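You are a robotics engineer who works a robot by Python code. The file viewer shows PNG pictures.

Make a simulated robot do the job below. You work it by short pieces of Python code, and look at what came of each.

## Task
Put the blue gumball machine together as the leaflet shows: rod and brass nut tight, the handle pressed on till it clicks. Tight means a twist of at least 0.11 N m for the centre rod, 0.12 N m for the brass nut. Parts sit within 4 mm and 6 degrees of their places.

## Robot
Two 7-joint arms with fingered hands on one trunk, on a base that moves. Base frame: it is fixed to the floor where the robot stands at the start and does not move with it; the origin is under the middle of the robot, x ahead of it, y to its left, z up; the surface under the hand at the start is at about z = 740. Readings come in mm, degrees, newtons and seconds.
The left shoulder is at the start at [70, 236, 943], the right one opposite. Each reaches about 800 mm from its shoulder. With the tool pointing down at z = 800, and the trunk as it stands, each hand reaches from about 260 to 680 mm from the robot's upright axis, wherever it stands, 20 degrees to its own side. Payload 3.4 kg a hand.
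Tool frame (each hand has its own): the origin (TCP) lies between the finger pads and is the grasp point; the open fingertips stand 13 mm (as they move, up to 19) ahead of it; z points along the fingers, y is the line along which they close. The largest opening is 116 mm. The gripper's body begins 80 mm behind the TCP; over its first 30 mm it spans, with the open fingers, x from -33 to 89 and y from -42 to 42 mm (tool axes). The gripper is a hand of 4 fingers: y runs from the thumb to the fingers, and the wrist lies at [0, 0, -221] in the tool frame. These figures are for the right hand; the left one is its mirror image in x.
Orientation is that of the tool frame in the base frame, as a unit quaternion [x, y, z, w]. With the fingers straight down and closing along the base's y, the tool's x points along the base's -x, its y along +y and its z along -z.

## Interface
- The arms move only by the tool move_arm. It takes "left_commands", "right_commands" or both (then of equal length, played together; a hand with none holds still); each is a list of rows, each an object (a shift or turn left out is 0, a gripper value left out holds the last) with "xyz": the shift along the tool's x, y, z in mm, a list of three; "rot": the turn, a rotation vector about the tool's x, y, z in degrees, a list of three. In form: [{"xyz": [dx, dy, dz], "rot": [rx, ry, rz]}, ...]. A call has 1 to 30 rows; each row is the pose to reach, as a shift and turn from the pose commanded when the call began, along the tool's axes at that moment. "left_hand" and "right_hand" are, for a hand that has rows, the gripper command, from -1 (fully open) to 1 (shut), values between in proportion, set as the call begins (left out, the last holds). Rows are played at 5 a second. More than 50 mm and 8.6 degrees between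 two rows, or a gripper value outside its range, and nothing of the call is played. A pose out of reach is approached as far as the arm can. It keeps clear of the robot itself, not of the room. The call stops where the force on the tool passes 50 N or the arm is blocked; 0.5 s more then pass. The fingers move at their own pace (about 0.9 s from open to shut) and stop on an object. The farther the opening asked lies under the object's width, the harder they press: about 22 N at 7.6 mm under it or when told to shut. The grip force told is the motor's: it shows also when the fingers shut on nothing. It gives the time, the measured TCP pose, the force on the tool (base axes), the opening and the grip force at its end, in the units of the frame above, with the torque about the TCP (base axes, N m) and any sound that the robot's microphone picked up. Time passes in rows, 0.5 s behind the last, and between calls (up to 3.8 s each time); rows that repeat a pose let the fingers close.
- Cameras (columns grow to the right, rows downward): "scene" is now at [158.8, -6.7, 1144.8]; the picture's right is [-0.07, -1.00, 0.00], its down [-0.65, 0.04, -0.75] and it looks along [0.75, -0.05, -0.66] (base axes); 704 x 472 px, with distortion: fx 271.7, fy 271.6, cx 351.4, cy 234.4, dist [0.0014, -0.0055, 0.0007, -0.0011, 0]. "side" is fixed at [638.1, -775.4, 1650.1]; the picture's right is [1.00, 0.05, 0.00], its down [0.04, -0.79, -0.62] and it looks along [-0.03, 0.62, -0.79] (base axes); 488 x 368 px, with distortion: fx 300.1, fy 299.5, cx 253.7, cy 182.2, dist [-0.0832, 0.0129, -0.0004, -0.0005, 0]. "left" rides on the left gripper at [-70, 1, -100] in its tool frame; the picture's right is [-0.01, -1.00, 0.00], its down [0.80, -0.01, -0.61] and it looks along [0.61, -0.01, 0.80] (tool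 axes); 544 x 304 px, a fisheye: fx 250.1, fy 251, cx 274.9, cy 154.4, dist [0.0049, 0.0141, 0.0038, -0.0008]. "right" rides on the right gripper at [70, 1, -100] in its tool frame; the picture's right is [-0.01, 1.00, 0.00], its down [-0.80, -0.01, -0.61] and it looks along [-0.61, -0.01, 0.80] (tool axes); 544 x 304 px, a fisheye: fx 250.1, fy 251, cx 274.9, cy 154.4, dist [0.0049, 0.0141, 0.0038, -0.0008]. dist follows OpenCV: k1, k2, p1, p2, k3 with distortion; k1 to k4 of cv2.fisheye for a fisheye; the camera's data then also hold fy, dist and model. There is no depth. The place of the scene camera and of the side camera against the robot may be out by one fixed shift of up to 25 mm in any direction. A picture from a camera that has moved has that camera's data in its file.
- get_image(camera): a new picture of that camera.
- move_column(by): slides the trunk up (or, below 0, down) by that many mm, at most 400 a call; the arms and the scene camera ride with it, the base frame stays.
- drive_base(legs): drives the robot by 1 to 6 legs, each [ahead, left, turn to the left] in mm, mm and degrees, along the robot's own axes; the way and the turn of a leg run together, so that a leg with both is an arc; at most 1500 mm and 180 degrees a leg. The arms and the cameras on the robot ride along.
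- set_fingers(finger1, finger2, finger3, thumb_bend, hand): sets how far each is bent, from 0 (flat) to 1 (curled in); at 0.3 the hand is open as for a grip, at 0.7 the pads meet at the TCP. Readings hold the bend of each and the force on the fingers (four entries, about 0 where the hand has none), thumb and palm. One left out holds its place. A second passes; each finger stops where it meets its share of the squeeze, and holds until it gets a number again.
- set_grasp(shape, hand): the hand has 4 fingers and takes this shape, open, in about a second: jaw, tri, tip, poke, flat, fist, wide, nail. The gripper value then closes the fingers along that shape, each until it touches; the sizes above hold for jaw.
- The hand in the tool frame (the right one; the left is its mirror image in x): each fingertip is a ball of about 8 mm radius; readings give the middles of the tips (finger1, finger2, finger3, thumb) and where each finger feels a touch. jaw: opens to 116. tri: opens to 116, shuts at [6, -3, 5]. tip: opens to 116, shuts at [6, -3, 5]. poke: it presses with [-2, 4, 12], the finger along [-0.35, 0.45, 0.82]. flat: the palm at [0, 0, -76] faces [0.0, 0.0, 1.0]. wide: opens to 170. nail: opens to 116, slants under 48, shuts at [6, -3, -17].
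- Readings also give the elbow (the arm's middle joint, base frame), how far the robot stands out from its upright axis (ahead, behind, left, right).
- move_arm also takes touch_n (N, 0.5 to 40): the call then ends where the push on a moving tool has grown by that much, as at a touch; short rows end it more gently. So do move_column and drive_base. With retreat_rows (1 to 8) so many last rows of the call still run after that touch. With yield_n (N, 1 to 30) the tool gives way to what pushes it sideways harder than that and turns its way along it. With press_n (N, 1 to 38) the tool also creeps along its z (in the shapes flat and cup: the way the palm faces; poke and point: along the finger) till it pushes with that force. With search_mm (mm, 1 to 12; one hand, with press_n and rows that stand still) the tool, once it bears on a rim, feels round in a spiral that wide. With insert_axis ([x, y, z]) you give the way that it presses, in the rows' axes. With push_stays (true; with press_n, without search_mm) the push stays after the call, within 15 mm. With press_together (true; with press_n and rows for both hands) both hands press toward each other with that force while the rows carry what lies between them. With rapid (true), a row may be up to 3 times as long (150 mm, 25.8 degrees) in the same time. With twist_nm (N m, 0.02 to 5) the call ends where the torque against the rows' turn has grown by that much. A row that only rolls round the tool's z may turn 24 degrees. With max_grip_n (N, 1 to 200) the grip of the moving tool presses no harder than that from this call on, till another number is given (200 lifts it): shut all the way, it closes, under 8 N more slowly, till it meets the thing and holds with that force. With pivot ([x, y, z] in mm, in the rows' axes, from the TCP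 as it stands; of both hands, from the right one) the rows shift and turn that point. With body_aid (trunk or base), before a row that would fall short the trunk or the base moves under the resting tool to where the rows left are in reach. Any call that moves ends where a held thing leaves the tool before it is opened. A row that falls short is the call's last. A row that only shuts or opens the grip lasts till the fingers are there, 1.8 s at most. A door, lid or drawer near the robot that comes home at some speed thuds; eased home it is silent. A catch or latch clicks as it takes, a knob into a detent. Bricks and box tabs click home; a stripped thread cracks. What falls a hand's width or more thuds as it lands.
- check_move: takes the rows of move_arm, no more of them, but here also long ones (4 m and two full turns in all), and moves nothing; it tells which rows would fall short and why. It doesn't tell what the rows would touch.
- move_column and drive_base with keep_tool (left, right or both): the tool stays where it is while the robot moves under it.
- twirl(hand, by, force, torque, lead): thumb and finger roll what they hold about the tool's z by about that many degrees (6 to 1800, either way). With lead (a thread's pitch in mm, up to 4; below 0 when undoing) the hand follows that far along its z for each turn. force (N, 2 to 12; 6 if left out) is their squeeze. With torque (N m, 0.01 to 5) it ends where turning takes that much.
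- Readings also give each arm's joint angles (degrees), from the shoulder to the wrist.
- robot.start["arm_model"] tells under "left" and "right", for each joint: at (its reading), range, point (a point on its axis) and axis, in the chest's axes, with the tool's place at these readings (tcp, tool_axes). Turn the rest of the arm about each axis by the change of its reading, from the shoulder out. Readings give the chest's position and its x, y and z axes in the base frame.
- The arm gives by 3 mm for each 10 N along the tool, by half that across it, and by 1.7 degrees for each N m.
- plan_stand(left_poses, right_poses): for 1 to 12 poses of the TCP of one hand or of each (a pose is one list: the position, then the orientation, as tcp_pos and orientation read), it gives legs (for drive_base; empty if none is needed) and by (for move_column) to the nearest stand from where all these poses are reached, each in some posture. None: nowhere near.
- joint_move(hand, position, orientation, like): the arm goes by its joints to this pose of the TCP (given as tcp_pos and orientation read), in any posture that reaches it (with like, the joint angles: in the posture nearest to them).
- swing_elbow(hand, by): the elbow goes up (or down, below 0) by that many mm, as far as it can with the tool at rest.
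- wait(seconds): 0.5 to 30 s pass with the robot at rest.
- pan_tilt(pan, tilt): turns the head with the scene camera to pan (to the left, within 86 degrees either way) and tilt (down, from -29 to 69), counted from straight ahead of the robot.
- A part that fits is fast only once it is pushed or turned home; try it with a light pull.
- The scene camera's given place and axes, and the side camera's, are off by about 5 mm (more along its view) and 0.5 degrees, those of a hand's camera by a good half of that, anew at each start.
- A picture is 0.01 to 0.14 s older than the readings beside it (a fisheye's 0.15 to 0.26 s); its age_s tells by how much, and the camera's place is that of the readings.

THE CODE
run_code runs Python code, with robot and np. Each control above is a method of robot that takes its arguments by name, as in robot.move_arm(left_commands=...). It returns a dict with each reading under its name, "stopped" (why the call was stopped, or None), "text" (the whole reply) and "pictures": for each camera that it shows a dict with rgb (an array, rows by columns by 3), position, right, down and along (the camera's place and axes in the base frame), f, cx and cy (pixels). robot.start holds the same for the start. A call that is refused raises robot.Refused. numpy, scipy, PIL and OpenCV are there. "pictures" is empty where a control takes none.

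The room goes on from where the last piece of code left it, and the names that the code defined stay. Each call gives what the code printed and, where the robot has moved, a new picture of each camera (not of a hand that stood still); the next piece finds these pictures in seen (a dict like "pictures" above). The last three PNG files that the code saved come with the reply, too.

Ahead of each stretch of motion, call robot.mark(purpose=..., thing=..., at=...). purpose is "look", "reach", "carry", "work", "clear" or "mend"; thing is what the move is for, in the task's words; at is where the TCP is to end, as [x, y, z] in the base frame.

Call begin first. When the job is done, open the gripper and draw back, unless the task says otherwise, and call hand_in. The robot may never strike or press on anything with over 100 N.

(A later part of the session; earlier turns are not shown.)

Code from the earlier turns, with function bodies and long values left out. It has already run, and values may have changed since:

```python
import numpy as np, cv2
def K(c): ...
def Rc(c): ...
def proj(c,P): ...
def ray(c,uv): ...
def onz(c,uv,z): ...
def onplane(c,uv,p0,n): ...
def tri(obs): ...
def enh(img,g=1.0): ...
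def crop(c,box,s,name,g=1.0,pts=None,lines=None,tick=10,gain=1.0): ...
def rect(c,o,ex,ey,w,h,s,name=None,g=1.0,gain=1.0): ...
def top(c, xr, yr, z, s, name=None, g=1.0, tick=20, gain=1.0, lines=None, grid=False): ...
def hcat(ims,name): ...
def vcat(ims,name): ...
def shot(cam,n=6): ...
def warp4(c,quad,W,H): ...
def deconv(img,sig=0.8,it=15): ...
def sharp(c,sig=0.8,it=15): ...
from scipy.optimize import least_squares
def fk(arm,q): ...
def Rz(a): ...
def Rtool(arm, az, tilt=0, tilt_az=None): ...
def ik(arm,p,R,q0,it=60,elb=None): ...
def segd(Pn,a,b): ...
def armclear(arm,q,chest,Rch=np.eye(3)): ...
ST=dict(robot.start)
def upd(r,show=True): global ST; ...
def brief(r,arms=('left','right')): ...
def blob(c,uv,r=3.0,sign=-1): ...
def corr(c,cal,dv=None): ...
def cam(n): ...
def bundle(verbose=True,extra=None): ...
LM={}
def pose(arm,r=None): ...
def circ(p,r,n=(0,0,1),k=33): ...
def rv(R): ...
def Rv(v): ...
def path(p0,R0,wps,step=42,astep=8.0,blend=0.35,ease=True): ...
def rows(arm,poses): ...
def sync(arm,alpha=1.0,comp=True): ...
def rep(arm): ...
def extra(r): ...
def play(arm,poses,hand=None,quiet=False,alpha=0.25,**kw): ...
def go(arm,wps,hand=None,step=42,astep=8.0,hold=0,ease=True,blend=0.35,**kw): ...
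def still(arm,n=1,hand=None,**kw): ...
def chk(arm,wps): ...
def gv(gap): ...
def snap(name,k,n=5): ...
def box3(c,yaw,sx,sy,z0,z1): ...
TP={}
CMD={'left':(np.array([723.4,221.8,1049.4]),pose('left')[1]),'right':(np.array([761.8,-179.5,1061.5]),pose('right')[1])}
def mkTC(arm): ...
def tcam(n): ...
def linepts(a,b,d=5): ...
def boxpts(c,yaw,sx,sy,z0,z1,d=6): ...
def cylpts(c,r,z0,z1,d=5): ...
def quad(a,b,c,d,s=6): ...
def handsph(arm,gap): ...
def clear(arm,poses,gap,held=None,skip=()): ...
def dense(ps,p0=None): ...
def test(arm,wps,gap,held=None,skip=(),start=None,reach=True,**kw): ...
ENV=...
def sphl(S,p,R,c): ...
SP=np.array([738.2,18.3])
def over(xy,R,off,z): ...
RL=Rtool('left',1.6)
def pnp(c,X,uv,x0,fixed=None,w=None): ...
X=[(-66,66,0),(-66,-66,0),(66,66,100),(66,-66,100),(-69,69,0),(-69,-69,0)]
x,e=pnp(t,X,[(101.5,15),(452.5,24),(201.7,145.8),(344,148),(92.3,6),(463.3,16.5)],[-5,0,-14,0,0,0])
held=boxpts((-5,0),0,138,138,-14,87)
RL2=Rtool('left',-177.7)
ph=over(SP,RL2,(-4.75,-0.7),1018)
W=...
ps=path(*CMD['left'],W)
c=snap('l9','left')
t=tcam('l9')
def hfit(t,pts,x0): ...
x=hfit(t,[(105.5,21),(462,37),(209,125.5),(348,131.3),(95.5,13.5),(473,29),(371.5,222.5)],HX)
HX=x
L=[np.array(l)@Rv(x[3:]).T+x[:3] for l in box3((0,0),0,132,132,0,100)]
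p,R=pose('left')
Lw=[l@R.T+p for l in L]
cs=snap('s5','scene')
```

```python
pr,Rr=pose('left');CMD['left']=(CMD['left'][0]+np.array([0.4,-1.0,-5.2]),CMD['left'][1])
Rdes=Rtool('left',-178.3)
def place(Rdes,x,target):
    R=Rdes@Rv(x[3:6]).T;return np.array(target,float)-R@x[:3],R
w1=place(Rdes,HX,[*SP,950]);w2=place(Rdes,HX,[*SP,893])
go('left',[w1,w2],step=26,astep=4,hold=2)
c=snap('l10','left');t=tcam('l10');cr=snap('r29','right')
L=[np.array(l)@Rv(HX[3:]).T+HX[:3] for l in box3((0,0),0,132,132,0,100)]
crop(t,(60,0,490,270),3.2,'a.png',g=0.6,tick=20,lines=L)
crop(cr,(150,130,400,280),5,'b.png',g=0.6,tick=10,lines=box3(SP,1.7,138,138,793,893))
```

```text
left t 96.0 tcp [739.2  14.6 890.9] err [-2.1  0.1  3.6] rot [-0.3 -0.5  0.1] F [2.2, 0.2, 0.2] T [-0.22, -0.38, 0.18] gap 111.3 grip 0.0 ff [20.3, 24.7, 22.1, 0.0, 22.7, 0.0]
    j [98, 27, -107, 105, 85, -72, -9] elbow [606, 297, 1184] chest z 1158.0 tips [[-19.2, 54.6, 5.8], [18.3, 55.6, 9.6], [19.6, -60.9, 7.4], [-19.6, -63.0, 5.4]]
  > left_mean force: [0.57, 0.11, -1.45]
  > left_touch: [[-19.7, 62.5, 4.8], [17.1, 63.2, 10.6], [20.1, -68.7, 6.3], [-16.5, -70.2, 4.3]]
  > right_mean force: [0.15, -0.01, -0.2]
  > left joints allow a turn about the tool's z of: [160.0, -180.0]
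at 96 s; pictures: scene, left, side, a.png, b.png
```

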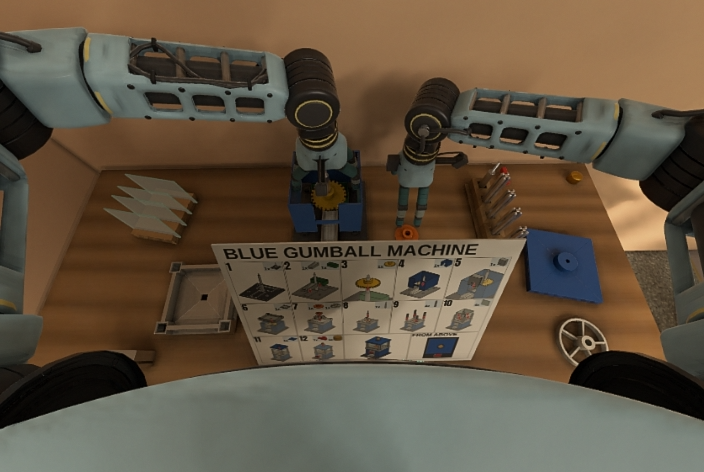

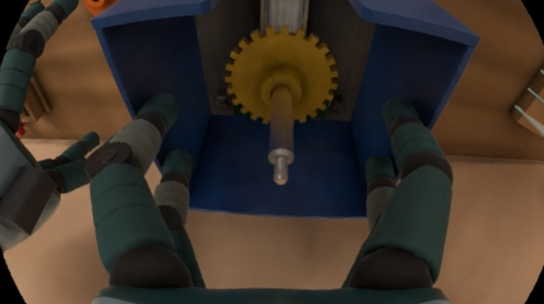

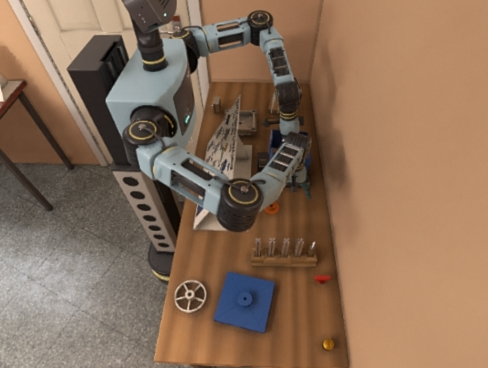

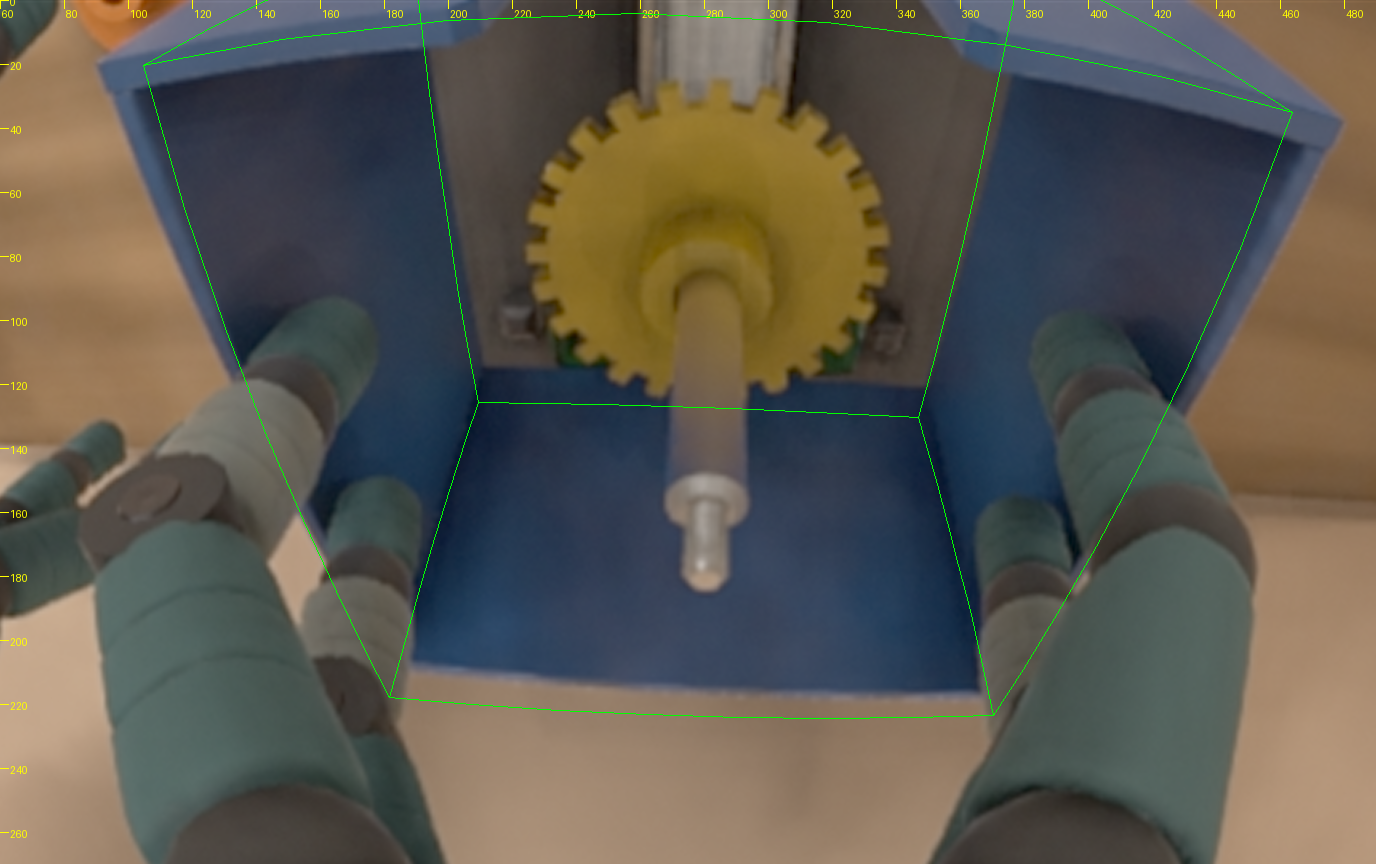

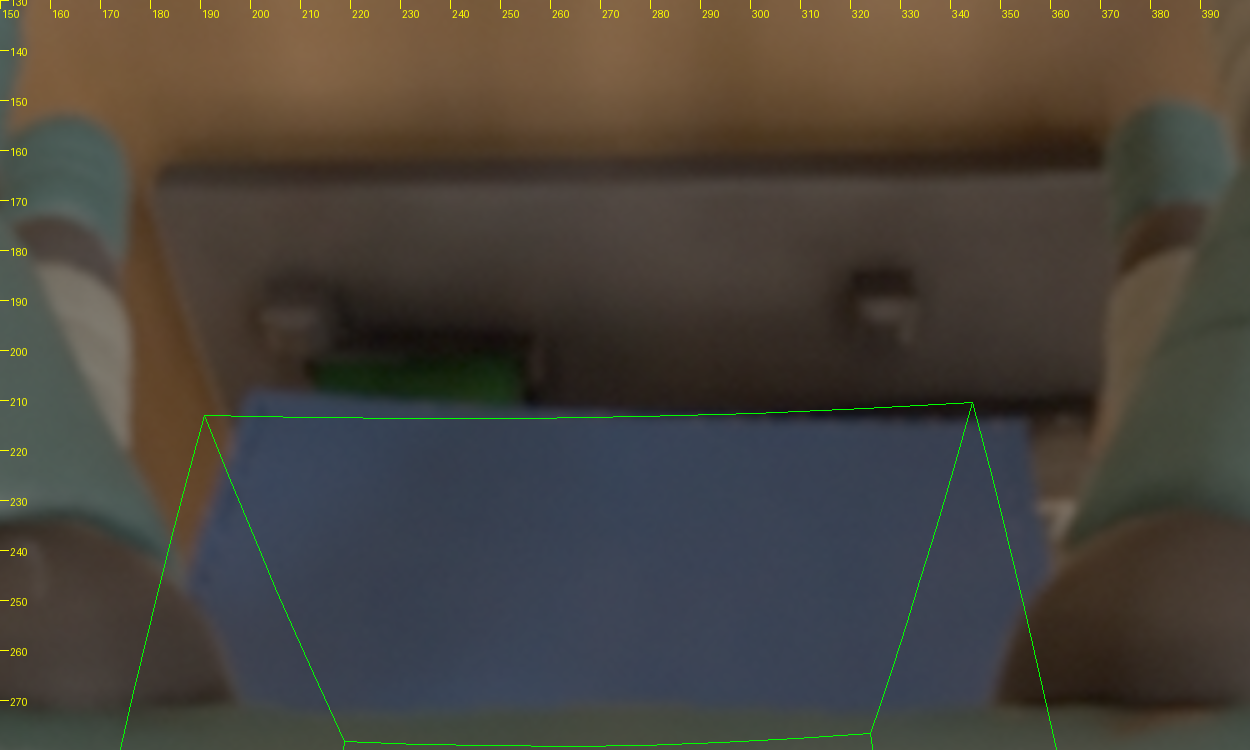

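```python
x=hfit(t,[(101.5,28),(466,45.5),(210.5,114.5),(349,120.5),(90,20),(480,38)],HX);HX=x
print('tips depth below top',[(Rv(x[3:]).T@(np.array(p)-x[:3])).round(1) for p in [(-19,63,5.8),(19,64,9.6),(19,-68,7),(-19,-69,5)]])
p,R=pose('left')
def hw(x,p,R):
    C=np.array([(sx*69,sy*69,z) for z in(0,100) for sx,sy in[(-1,1),(-1,-1),(1,-1),(1,1)]])
    W=(C@Rv(x[3:]).T+x[:3])@R.T+p;return W
Wc=hw(x,p,R);print(Wc,Wc[:4].mean(0),Wc[4:].mean(0),rv(R@Rv(x[3:])@Rdes.T))
print('spindle in this view',onz(c,[(280.5,180)],909.5),onz(c,[(280.7,156.5)],896.5),onz(c,[(221.5,100),(336.5,105.5)],763))
print(proj(cr,Wc[4:]))
```

```text
[ -1.05  -3.07  -4.3    1.97 -12.92   0.85] 2.6
tips depth below top [array([-14.5,  66.7,  11.5]), array([23.4, 67.1,  6.7]), array([ 21.4, -64.9,   8.9]), array([-16.1, -65.3,  15.4])]
[[670.62 -53.32 899.49]
 [666.65  84.61 901.1 ]
 [804.17  88.7  890.37]
 [808.14 -49.24 888.76]
 [662.81 -52.38 799.8 ]
 [658.84  85.55 801.41]
 [796.36  89.64 790.68]
 [800.33 -48.3  789.07]] [737.39  17.69 894.93] [729.59  18.63 795.24] [ 0.54  4.48 -0.02]
spindle in this view [[735.46  18.07 909.5 ]] [[734.88  17.97 896.5 ]] [[795.76 -39.83 763.  ]
 [793.78  78.48 763.  ]]
[[355.02 216.23]
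 [331.09 282.11]
 [225.71 277.15]
 [201.09 210.35]]
at 96 s; pictures: none, as the robot has not moved
```

```python
cw=dict(t);Rt=Rc(t);cw['position']=R@t['position']+p;cw['right'],cw['down'],cw['along']=Rt@R.T
print(onz(cw,[(280.5,180)],909.5),onz(cw,[(280.7,156.5)],896.5),onz(cw,[(221.5,100),(336.5,105.5)],763),c['position'],cw['position'])
def viatool(n):
    t=tcam(n);p,R=TP[n][2];cw=dict(t);cw['position']=R@t['position']+p;cw['right'],cw['down'],cw['along']=Rc(t)@R.T;return cw
```

```text
[[738.64  18.67 909.5 ]] [[737.53  18.51 896.5 ]] [[798.19 -40.23 763.  ]
 [796.03  79.66 763.  ]] [653.54  13.1  974.63] [653.16  13.49 976.93]
at 96 s; pictures: none, as the robot has not moved
```

```python
w1=place(Rdes,HX,[739.5,18.2,897]);w2=place(Rdes,HX,[740,18.2,870])
ps=path(*CMD['left'],[w1],step=8,astep=3,ease=False)+path(*w1,[w2],step=12,ease=False)
play('left',ps+[ps[-1]])
c=snap('l11','left');t=tcam('l11');cr=snap('r30','right')
L=[np.array(l)@Rv(HX[3:]).T+HX[:3] for l in box3((0,0),0,132,132,0,100)]
crop(t,(60,0,490,270),3.2,'a.png',g=0.6,tick=20,lines=L)
crop(cr,(150,130,400,280),5,'b.png',g=0.6,tick=10,lines=box3(SP,1.7,138,138,770,870))
```

```text
left t 97.9 tcp [740.4  14.5 865.1] err [-1.7 -0.6 -1.1] rot [0.2 0.1 0. ] F [0.6, -0.4, -4.3] T [0.0, -0.07, 0.0] gap 109.4 grip 0.0 ff [24.6, 20.2, 21.5, 0.0, 23.0, 0.0]
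    j [97, 27, -111, 108, 77, -68, -4] elbow [606, 298, 1178] chest z 1158.7 tips [[-19.3, 53.7, 6.1], [18.9, 54.1, 7.3], [19.5, -62.5, 5.1], [-19.6, -63.0, 5.4]]
  > left_touch: [[-18.6, 60.6, 5.3], [16.1, 62.0, 5.5], [20.2, -70.3, 4.3], [-18.8, -71.2, 4.7]]
  > left joints allow a turn about the tool's z of: [170.0, -180.0]
at 98 s; pictures: scene, left, side, a.png, b.png
```

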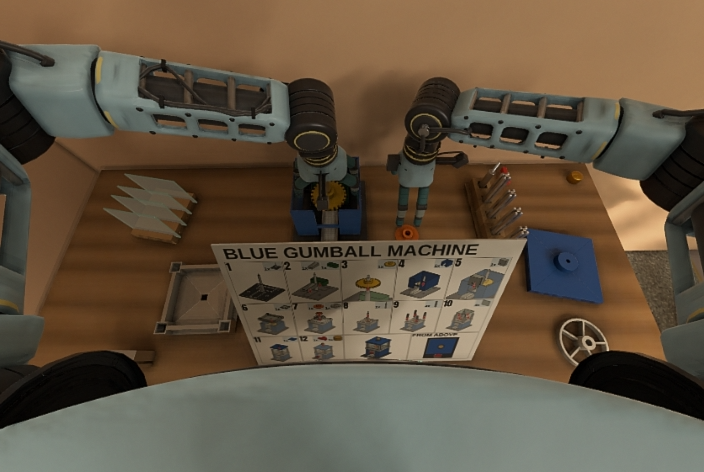

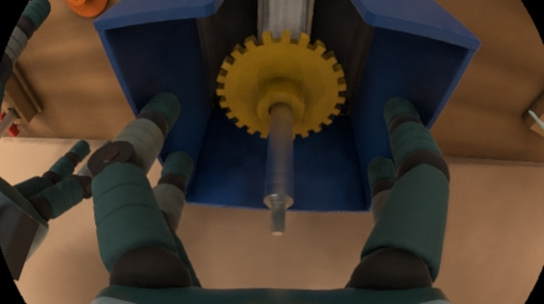

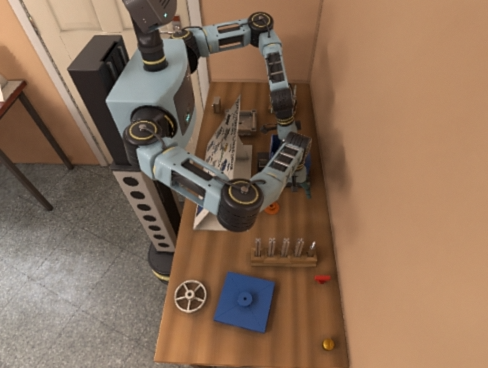

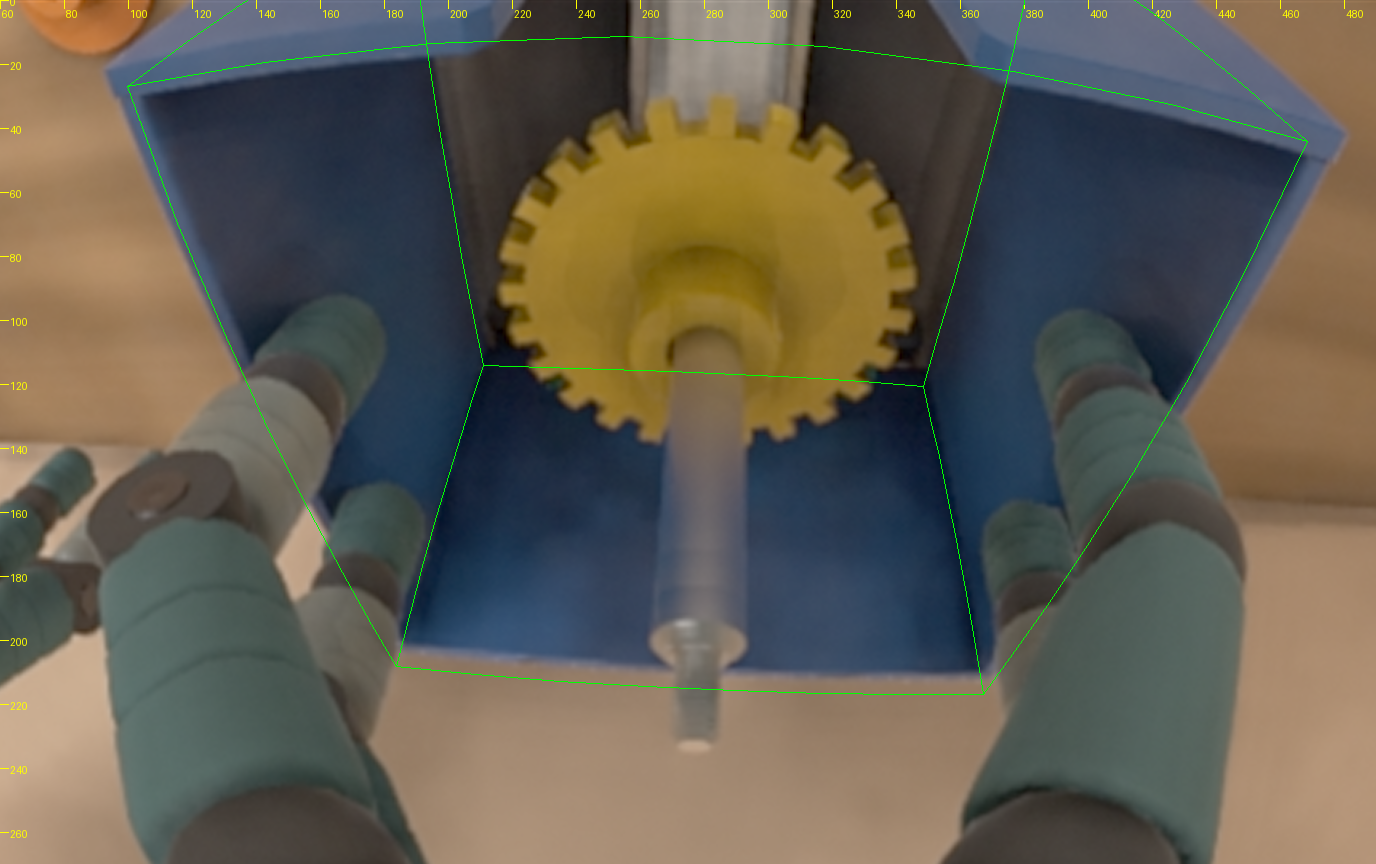

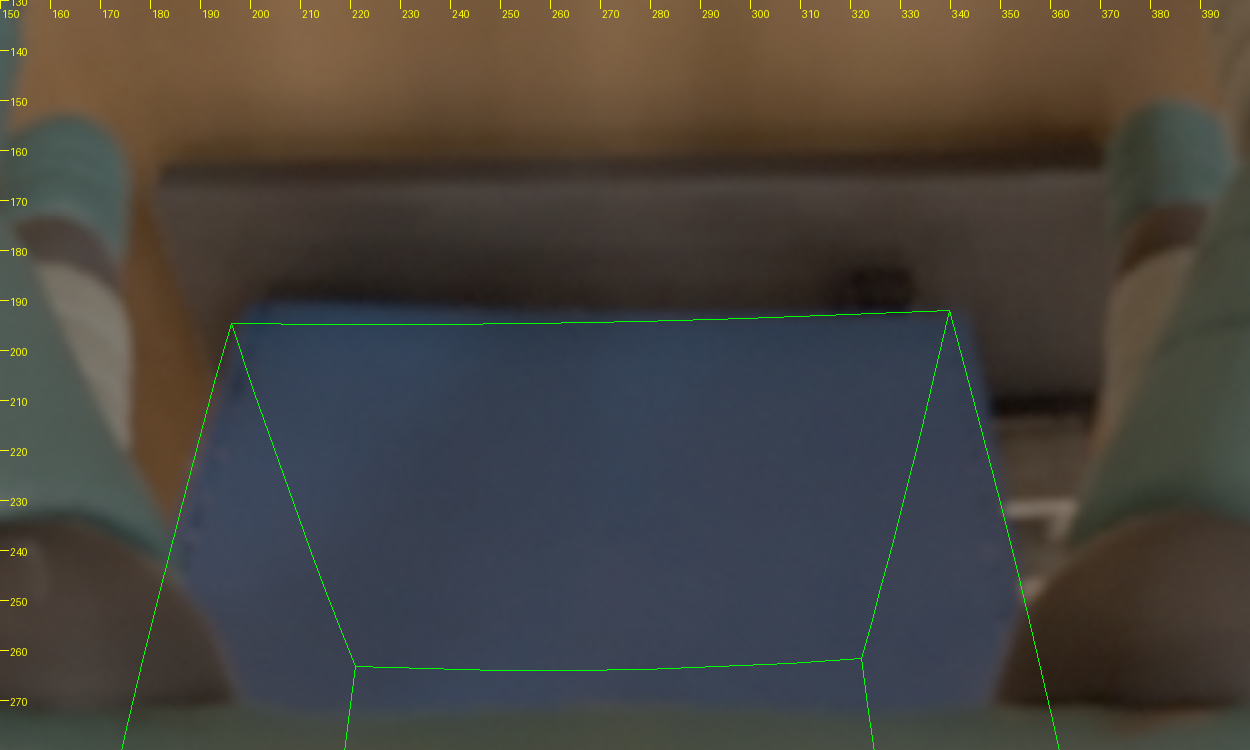

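```python
x=hfit(t,[(103.5,30.3),(467.5,49.5),(212,108),(348.5,115),(92.5,22),(481.5,42)],HX);HX=x
p,R=pose('left');Wc=hw(x,p,R);print(Wc[4:],Wc[4:].mean(0),rv(R@Rv(x[3:])@Rdes.T));print(proj(cr,Wc[4:]))
cw=viatool('l11');print(onz(cw,[(276.7,232.7)],909.5),onz(cw,[(278,200.5)],896.5),onz(cw,[(280,112)],840.5))
print('tips depth below top',[(Rv(x[3:]).T@(np.array(p)-x[:3])).round(1) for p in [(-19,63,5.8),(19,64,7),(19,-68,5),(-19,-69,5)]])
```

```text
[ -0.62  -4.12  -1.8    1.82 -15.33   1.02] 2.5
[[667.77 -52.2  769.63]
 [664.2   85.75 769.69]
 [802.03  89.32 763.71]
 [805.6  -48.63 763.66]] [734.9   18.56 766.67] [-0.05  2.48 -0.22]
[[343.17 192.09]
 [324.29 261.65]
 [223.79 259.52]
 [201.19 190.12]]
[[734.89  17.73 909.5 ]] [[733.61  17.71 896.5 ]] [[737.05  17.29 840.5 ]]
tips depth below top [array([-14.8,  67.7,   9.9]), array([22.2, 67.9,  1. ]), array([ 19.9, -64.1,   3.5]), array([-16.8, -64.2,  13.6])]
at 98 s; pictures: none, as the robot has not moved
```

```python
p0,R0=CMD['left'];pb=p0+R0@(HX[:3]+Rv(HX[3:])@[0,0,100])
Rn=Rv([0,-1.6,0])@R0
def at(dz,dx=2.8): return (pb+[dx,-0.2,dz]-Rn@(HX[:3]+Rv(HX[3:])@[0,0,100]),Rn)
play('left',[at(-0.5),at(-4),at(-8),at(-12),at(-15),at(-18)],touch_n=9)
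c=snap('l12','left');t=tcam('l12');cr=snap('r31','right')
L=[np.array(l)@Rv(HX[3:]).T+HX[:3] for l in box3((0,0),0,132,132,0,100)]
crop(t,(60,0,490,270),2.5,'a.png',g=0.6,tick=20,lines=L)
crop(cr,(150,130,400,280),5,'b.png',g=0.6,tick=10,lines=box3(SP,1.7,138,138,752,852))
```

```text
left t 100.2 tcp [739.1  15.1 853.3] err [-3.1  0.2  5. ] rot [-0.  -0.3 -0.1] F [-4.2, 3.6, 1.7] T [-0.21, -0.07, -0.06] gap 112.4 grip 0.0 ff [23.4, 29.2, 15.4, 0.0, 33.4, 0.0]
    j [96, 27, -112, 109, 73, -67, -1] elbow [605, 298, 1173] chest z 1157.1 tips [[-19.2, 54.8, 9.4], [18.4, 56.0, 9.1], [18.8, -61.3, 4.0], [-18.5, -62.2, 6.8]]
STOPPED: stopped in row 6 (left hand): the force on the tool changed by as much as was asked; the commanded pose now lies on the row's line, as far along as the tool got
  > left_touch: [[-20.1, 61.9, 8.7], [18.2, 62.9, 8.8], [21.0, -67.4, 2.9], [-18.3, -68.7, 4.5]]
  > left joints allow a turn about the tool's z of: [170.0, -180.0]
at 100 s; pictures: scene, left, side, a.png, b.png
```

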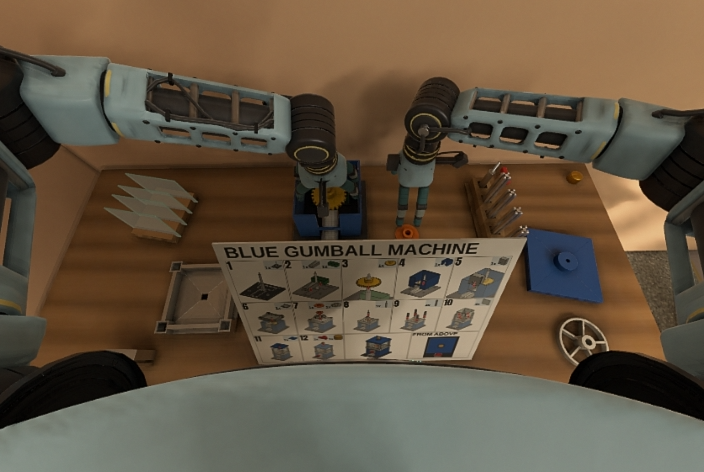

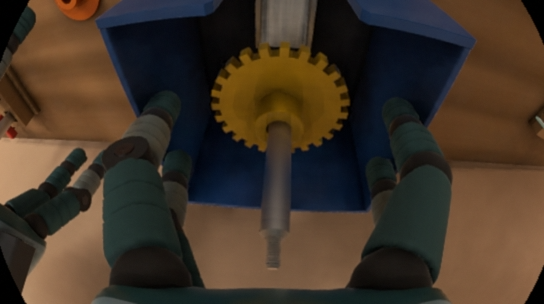

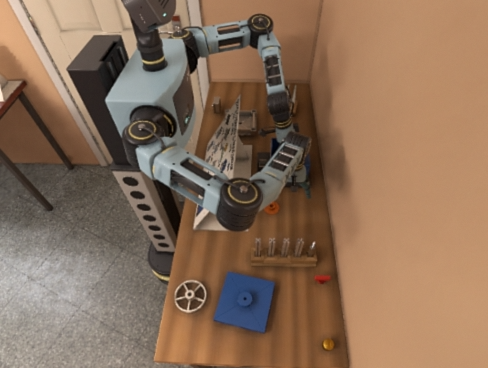

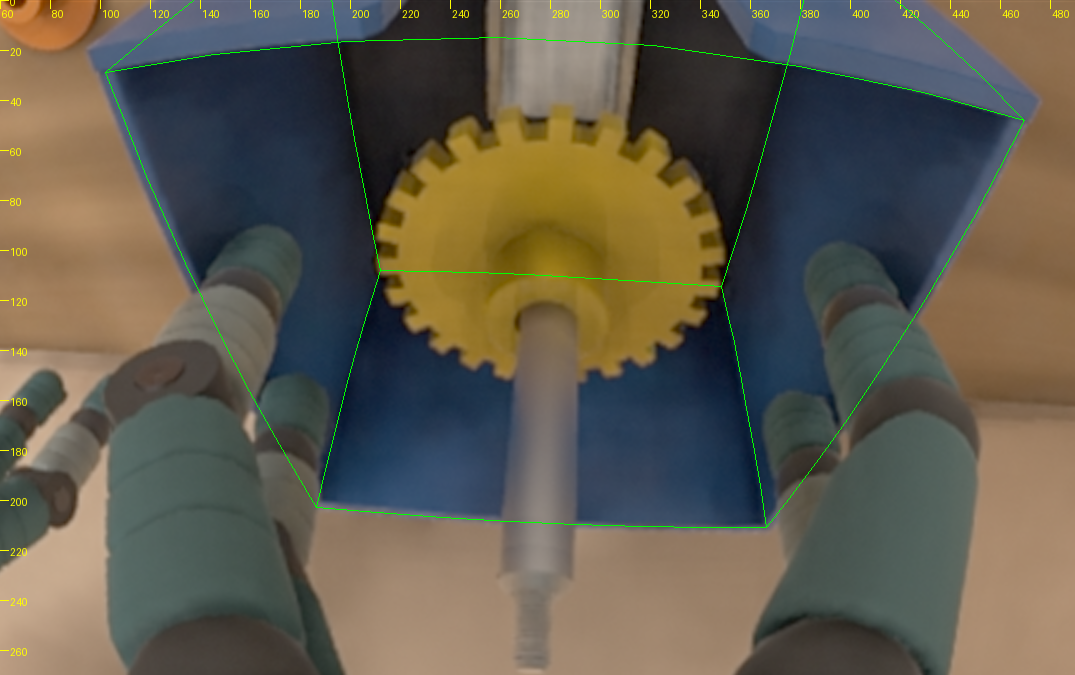

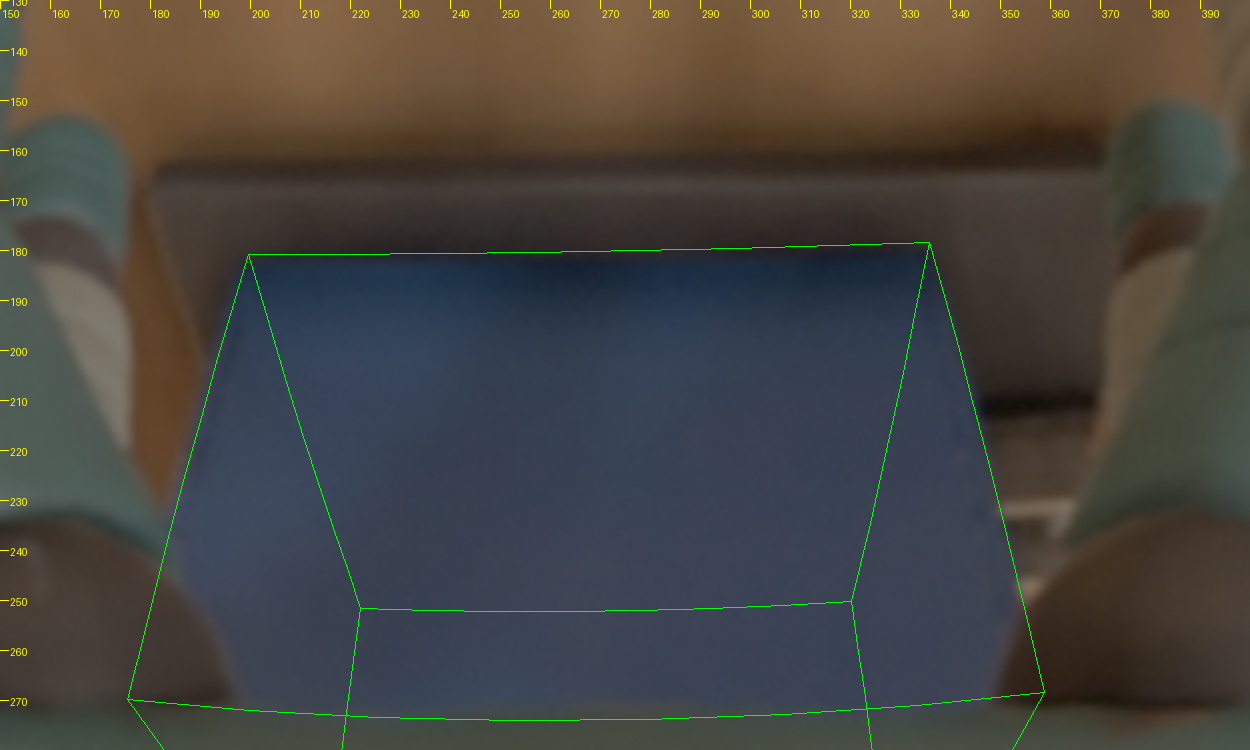

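```python
robot.mark(purpose='clear',thing='blue housing',at=[739,15,953])
still('left',2,hand=gv(56))
z0=ST['chest position'][2]
r=robot.move_column(by=100,keep_tool='right');upd(r,False);extra(r)
sync('left',1.0,False);sync('right',0.6,False);rep('left');rep('right')
c=snap('l13','left');cs=snap('s6','scene')
L=box3(SP,1.7,138,138,752,852)
hcat([crop(c,(100,0,450,230),3,None,g=0.6,tick=20,lines=L),crop(cs,(280,140,385,260),6,None,g=0.6,lines=L)],'a.png')
```

```text
left t 102.0 tcp [740.6  15.4 851.5] err [ 0.8  0.9 -1.1] rot [0.2 0.2 0.1] F [0.0, 0.6, -0.2] T [0.02, -0.02, -0.01] gap 54.5 grip 0.0 ff [0.1, 0.0, 0.1, 0.0, 0.1, 0.0]
    j [96, 27, -112, 108, 73, -67, -1] elbow [609, 297, 1174] chest z 1157.8 tips [[-19.4, 34.8, 5.0], [18.6, 35.3, 5.6], [19.1, -34.9, 5.1], [-19.4, -36.3, 5.0]]
  > left_mean force: [-1.13, 1.02, 0.43]
  > right_mean force: [-0.05, -0.12, -0.09]
  > left joints allow a turn about the tool's z of: [170.0, -180.0]
left t 104.1 tcp [741.9  14.1 951.2] err [0. 0. 0.] rot [ 0. -0. -0.] F [0.3, 1.5, 0.1] T [0.02, 0.01, 0.0] gap 55.5 grip 0.0 ff [0.1, 0.0, 0.1, 0.0, 0.1, 0.1]
    j [96, 27, -112, 108, 73, -67, -1] elbow [609, 298, 1271] chest z 1255.6 tips [[-19.0, 36.1, 5.2], [19.0, 35.7, 4.6], [18.9, -35.6, 5.3], [-19.4, -36.3, 5.0]]
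right t 104.1 tcp [ 736.4 -150.1  829.4] err [-0.5  0.  -0.4] rot [-0.1  0.1 -0.1] F [-1.1, -0.2, 0.3] T [-0.02, 0.0, 0.02] gap 115.9 grip 0.0 ff [0.0, 0.0, 0.0, 0.1, 0.0, 0.0]
    j [72, 31, -104, 90, -106, 68, 63] elbow [590, -387, 1174] chest z 1255.6 tips [[19.2, 65.6, 4.9], [-19.0, 66.6, 4.6], [-19.6, -65.7, 5.2], [17.9, -65.5, 5.2]]
at 104 s; pictures: scene, left, side, a.png
```

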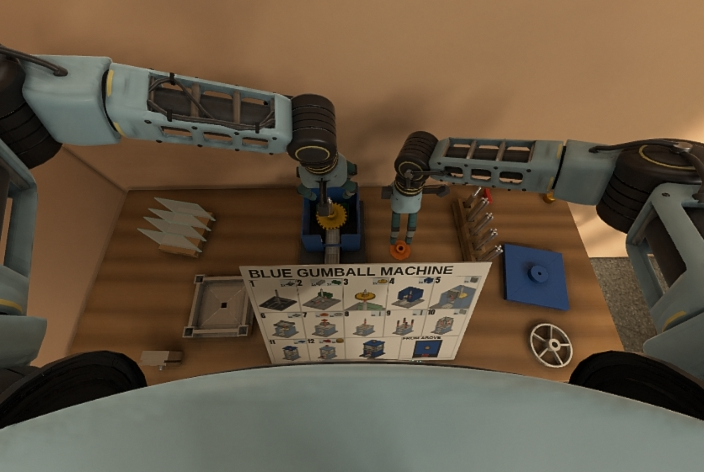

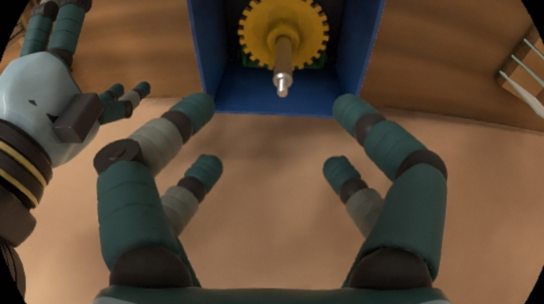

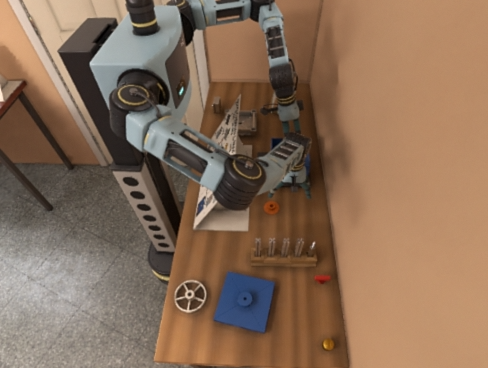

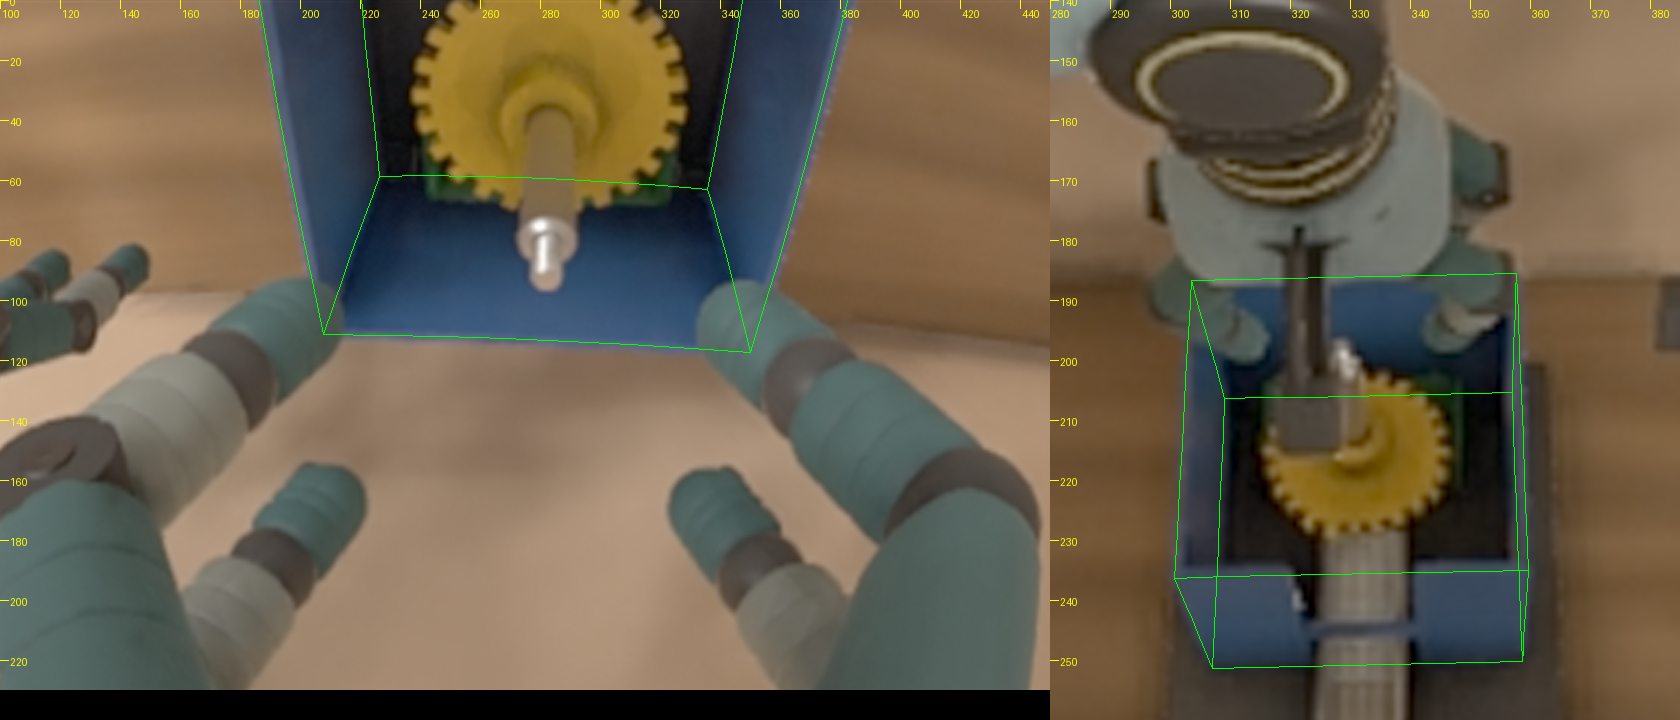

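```python
cr=snap('r32','right')
print(proj(cs,LM['tip']),proj(cs,LM['org']),blob(cs,proj(cs,LM['org'])[0],2.5),proj(cs,LM['dh']),blob(cs,proj(cs,LM['dh'])[0],3))
print(proj(cr,LM['org']),blob(cr,proj(cr,LM['org'])[0],8))
hcat([crop(cr,(170,150,370,230),5,None,g=0.55,tick=10,lines=L[:1]),crop(sharp(cs),(135,340,195,380),10,None,g=0.6)],'a.png')
for a,b,c_ in [((171,76),(52,331),None),((206,73.5),(92.5,330.5),None),((169,58.5),(65,315.7),None),((205,56),(103.5,314.3),None),((213.5,49),(123.5,333.5),None)]:
    print(tri([(cam('l0'),a),(cam('s0'),b)]))
```

```text
[[328.65 197.26]] [[400.62 247.74]] (np.float64(400.39), np.float64(248.01)) [[223.66 304.82]] (np.float64(223.56), np.float64(304.84))
[[350.72  70.82]] (np.float64(348.24), np.float64(69.88))
(array([394.79, 416.5 , 797.58]), [array([ 0.3, -0.3]), array([-0.6,  0.1])])
(array([394.18, 360.65, 794.4 ]), [array([ 0.2, -0.2]), array([-0.4,  0.1])])
(array([421.81, 416.92, 795.43]), [array([-0.2,  0.2]), array([ 0.3, -0.1])])
(array([421.23, 359.91, 794.85]), [array([-0.2,  0.2]), array([ 0.3, -0.1])])
(array([419.14, 358.69, 741.11]), [array([ 0.3, -0.3]), array([-0.5,  0.2])])
at 104 s; pictures: a.png
```

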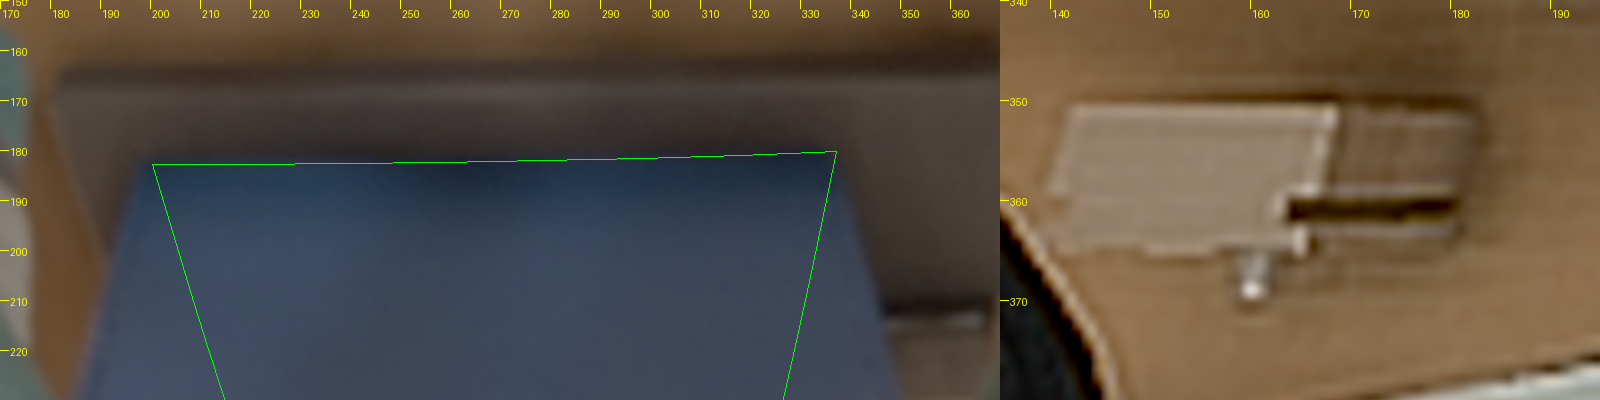

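```python
ENV['housing']=boxpts(SP,1.7,138,138,752,852)
ENV['housing']=ENV['housing'][(np.abs((ENV['housing']-[*SP,0])@Rz(1.7))[:,:2].max(1)>68)]
ENV['deck']=boxpts((526,279),1.8,148,148,740,774)
RM=Rtool('left',89.4)
W=[((690,180,960),Rtool('left',-205)),((540,385,905),Rtool('left',-250)),((430,398,850),RM),((408,388.4,825),RM)]
test('left',W+[((408,388.4,778),RM)],52)
```

```text
clearance 35 rows {'spindle': (32, 2, [-19.0, 34.0, 5.0]), 'deck': (11, 34, [19.0, -38.0, -2.0])}
shoulder-wrist 283 380
every row is in reach
left
at 104 s; pictures: scene, side
```

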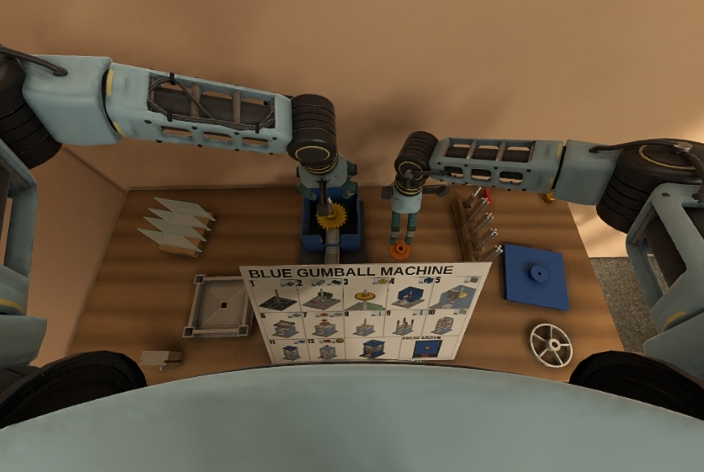

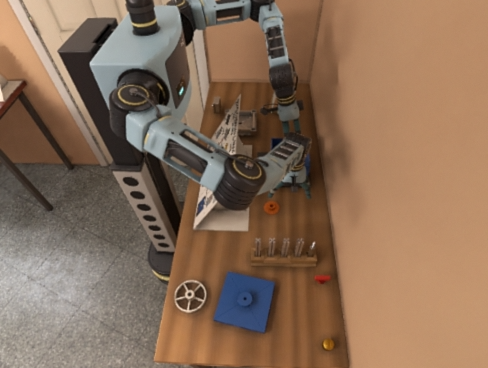

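```python
robot.mark(purpose='reach',thing='coin mechanism',at=[408,388,778])
go('left',W,hand=gv(48),hold=2)
c=snap('l14','left');t=tcam('l14');cs=snap('s7','scene')
hcat([crop(c,(170,20,380,200),4.5,None,g=0.6,tick=20,lines=box3((408,388.4),-0.6,27,57,739,795)),crop(cs,(290,175,375,260),8,None,g=0.6,lines=L[1:2])],'a.png')
```

```text
left t 108.6 tcp [408.3 389.2 824.6] err [ 0.3  0.8 -0.4] rot [ 0.2  0.3 -0.2] F [0.7, 0.3, -0.2] T [-0.01, -0.01, 0.0] gap 47.8 grip 0.1 ff [0.1, 0.1, 0.1, 0.0, 0.0, 0.0]
    j [61, 119, -125, 132, 50, -38, -153] elbow [245, 447, 1298] chest z 1259.4 tips [[-18.8, 31.9, 4.1], [18.6, 31.9, 4.9], [19.5, -32.0, 4.7], [-19.0, -32.9, 5.1]]
  > left_mean force: [0.12, -0.27, -0.22]
  > right_mean force: [0.2, -0.06, 0.03]
  > left joints allow a turn about the tool's z of: [160.0, -350.0]
at 109 s; pictures: scene, left, side, a.png
```

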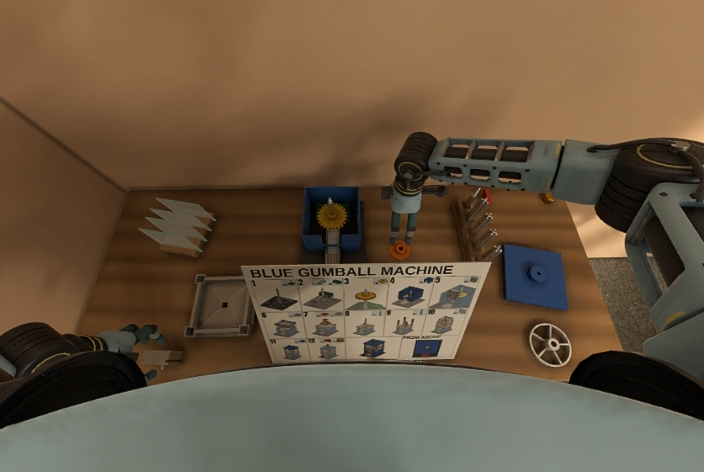

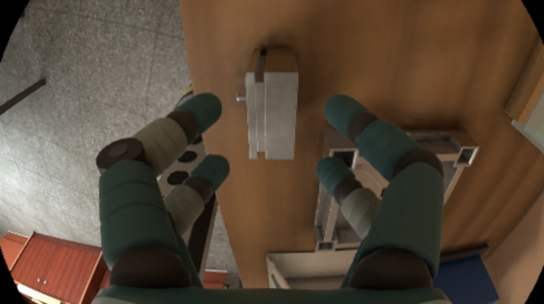

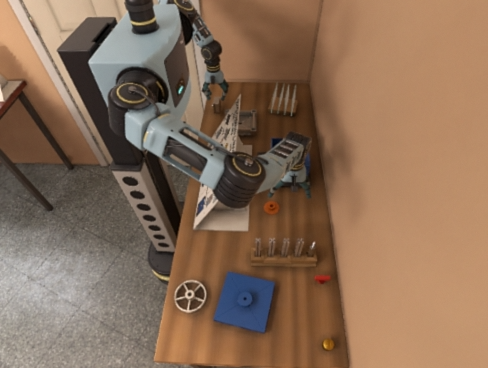

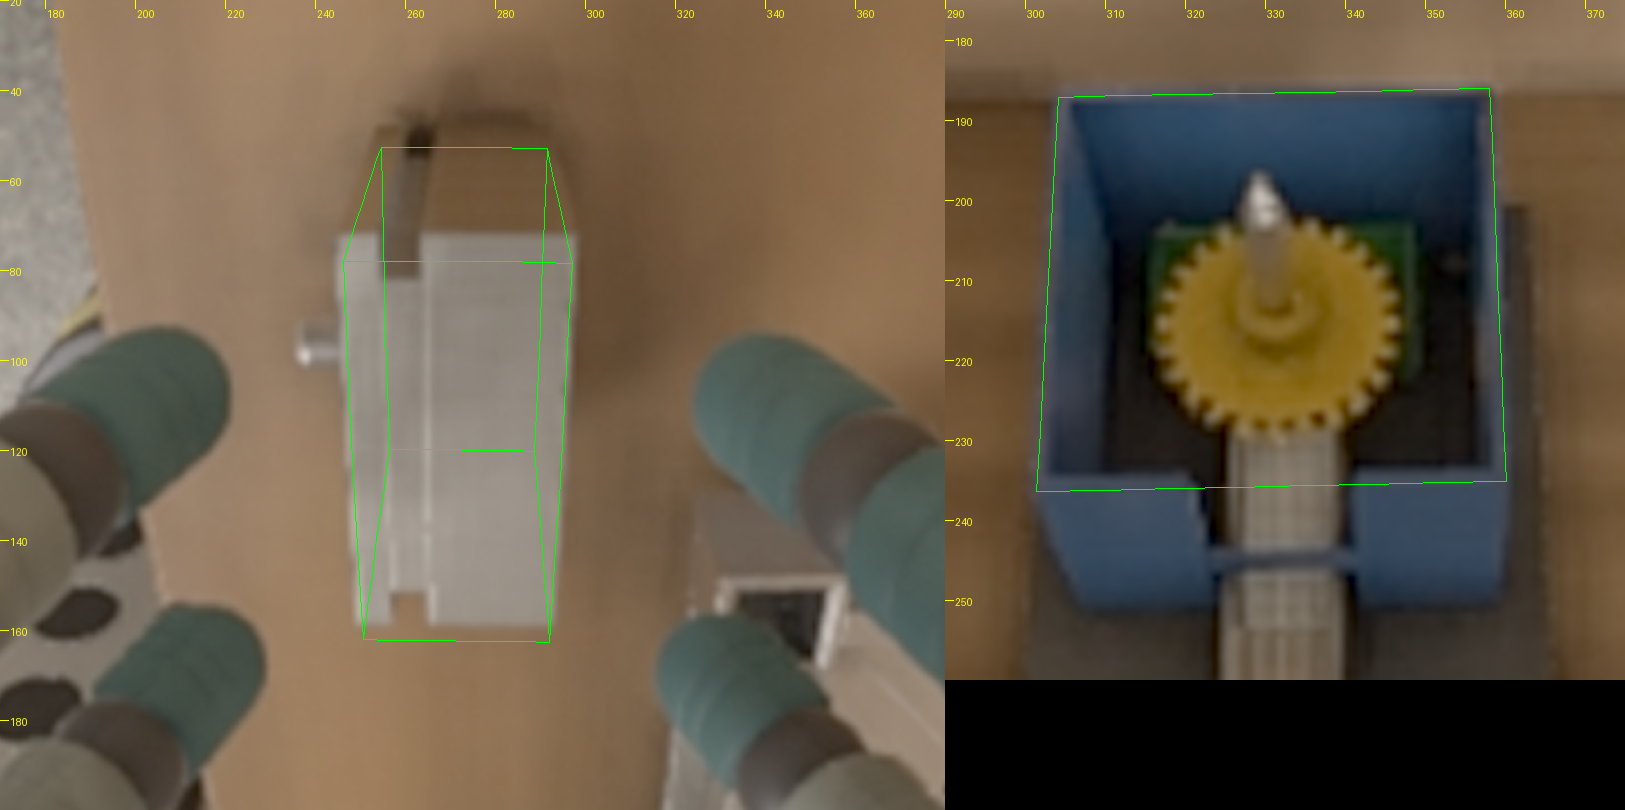

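```python
q=onz(t,[(245,72),(298,72),(293,158.7),(249,158.7),(254,81.5),(263.3,81.5),(256.5,151.3),(265,151.3)],824.8-795);print(q,q[:4].mean(0))
print('shaft',onplane(t,[(236,97),(245,97)],[q[:4,0].mean(),0,0],[1,0,0]))
m=q[:4].mean(0)
p=CMD['left'][0]+RM@[m[0],m[1],0]
go('left',[((p[0],p[1],810),RM),((p[0],p[1],776),RM)],step=20,quiet=True)
still('left',1,hand=1,max_grip_n=9)
c1=snap('l15','left')
robot.mark(purpose='carry',thing='coin mechanism',at=[676,17,833])
go('left',[((p[0],p[1]+3,812),RM)],step=14,hold=1)
c2=snap('l16','left')
hcat([crop(x,(190,30,360,260),4,None,g=0.7,tick=20) for x in (c1,c2)],'a.png')
```

```text
[[-29.18  15.19  29.8 ]
 [-29.47 -12.92  29.8 ]
 [ 28.88 -13.22  29.8 ]
 [ 29.31  15.54  29.8 ]
 [-23.68  10.52  29.8 ]
 [-23.68   5.5   29.8 ]
 [ 23.22  10.42  29.8 ]
 [ 23.14   4.98  29.8 ]] [-0.12  1.15 29.8 ]
shaft [[-0.12 26.21 61.42]
 [-0.12 19.85 61.3 ]]
  > left joints allow a turn about the tool's z of: [40.0, -320.0]
left t 112.0 tcp [407.2 390.8 776.9] err [0.3 1.6 0.6] rot [-0.1  0.4  0.1] F [0.2, 0.2, 0.2] T [-0.02, 0.03, 0.02] gap 24.5 grip 9.0 ff [7.7, 8.8, 7.9, 0.0, 8.6, 0.0]
    j [54, 105, -126, 123, 40, -30, -137] elbow [302, 467, 1275] chest z 1258.8 tips [[-19.8, 20.2, 3.5], [18.4, 18.7, 4.9], [19.2, -20.2, 3.4], [-18.4, -18.9, 4.0]]
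  > left_mean force: [0.12, 0.15, 0.0]
  > left_touch: [[-18.8, 14.3, 3.8], [18.2, 13.9, 4.6], [19.0, -13.1, 3.9], [-18.0, -12.8, 3.7]]
  > right_mean force: [-0.11, 0.09, 0.08]
  > left joints allow a turn about the tool's z of: [40.0, -320.0]
left t 113.2 tcp [404.7 392.2 814.1] err [-2.2  0.5  2.1] rot [0.  0.3 0. ] F [-0.3, 0.0, -2.1] T [0.01, 0.01, 0.01] gap 24.5 grip 9.1 ff [7.9, 8.4, 7.8, 0.0, 8.5, 0.0]
    j [50, 114, -118, 129, 47, -32, -145] elbow [278, 453, 1304] chest z 1258.8 tips [[-19.8, 20.2, 3.5], [18.4, 18.7, 4.9], [19.2, -20.2, 3.4], [-18.4, -18.9, 4.0]]
  > left_touch: [[-19.0, 15.6, 3.7], [17.7, 13.7, 5.2], [19.2, -13.9, 3.9], [-18.0, -13.0, 4.1]]
  > left joints allow a turn about the tool's z of: [160.0, -350.0]
at 113 s; pictures: scene, left, side, a.png
```

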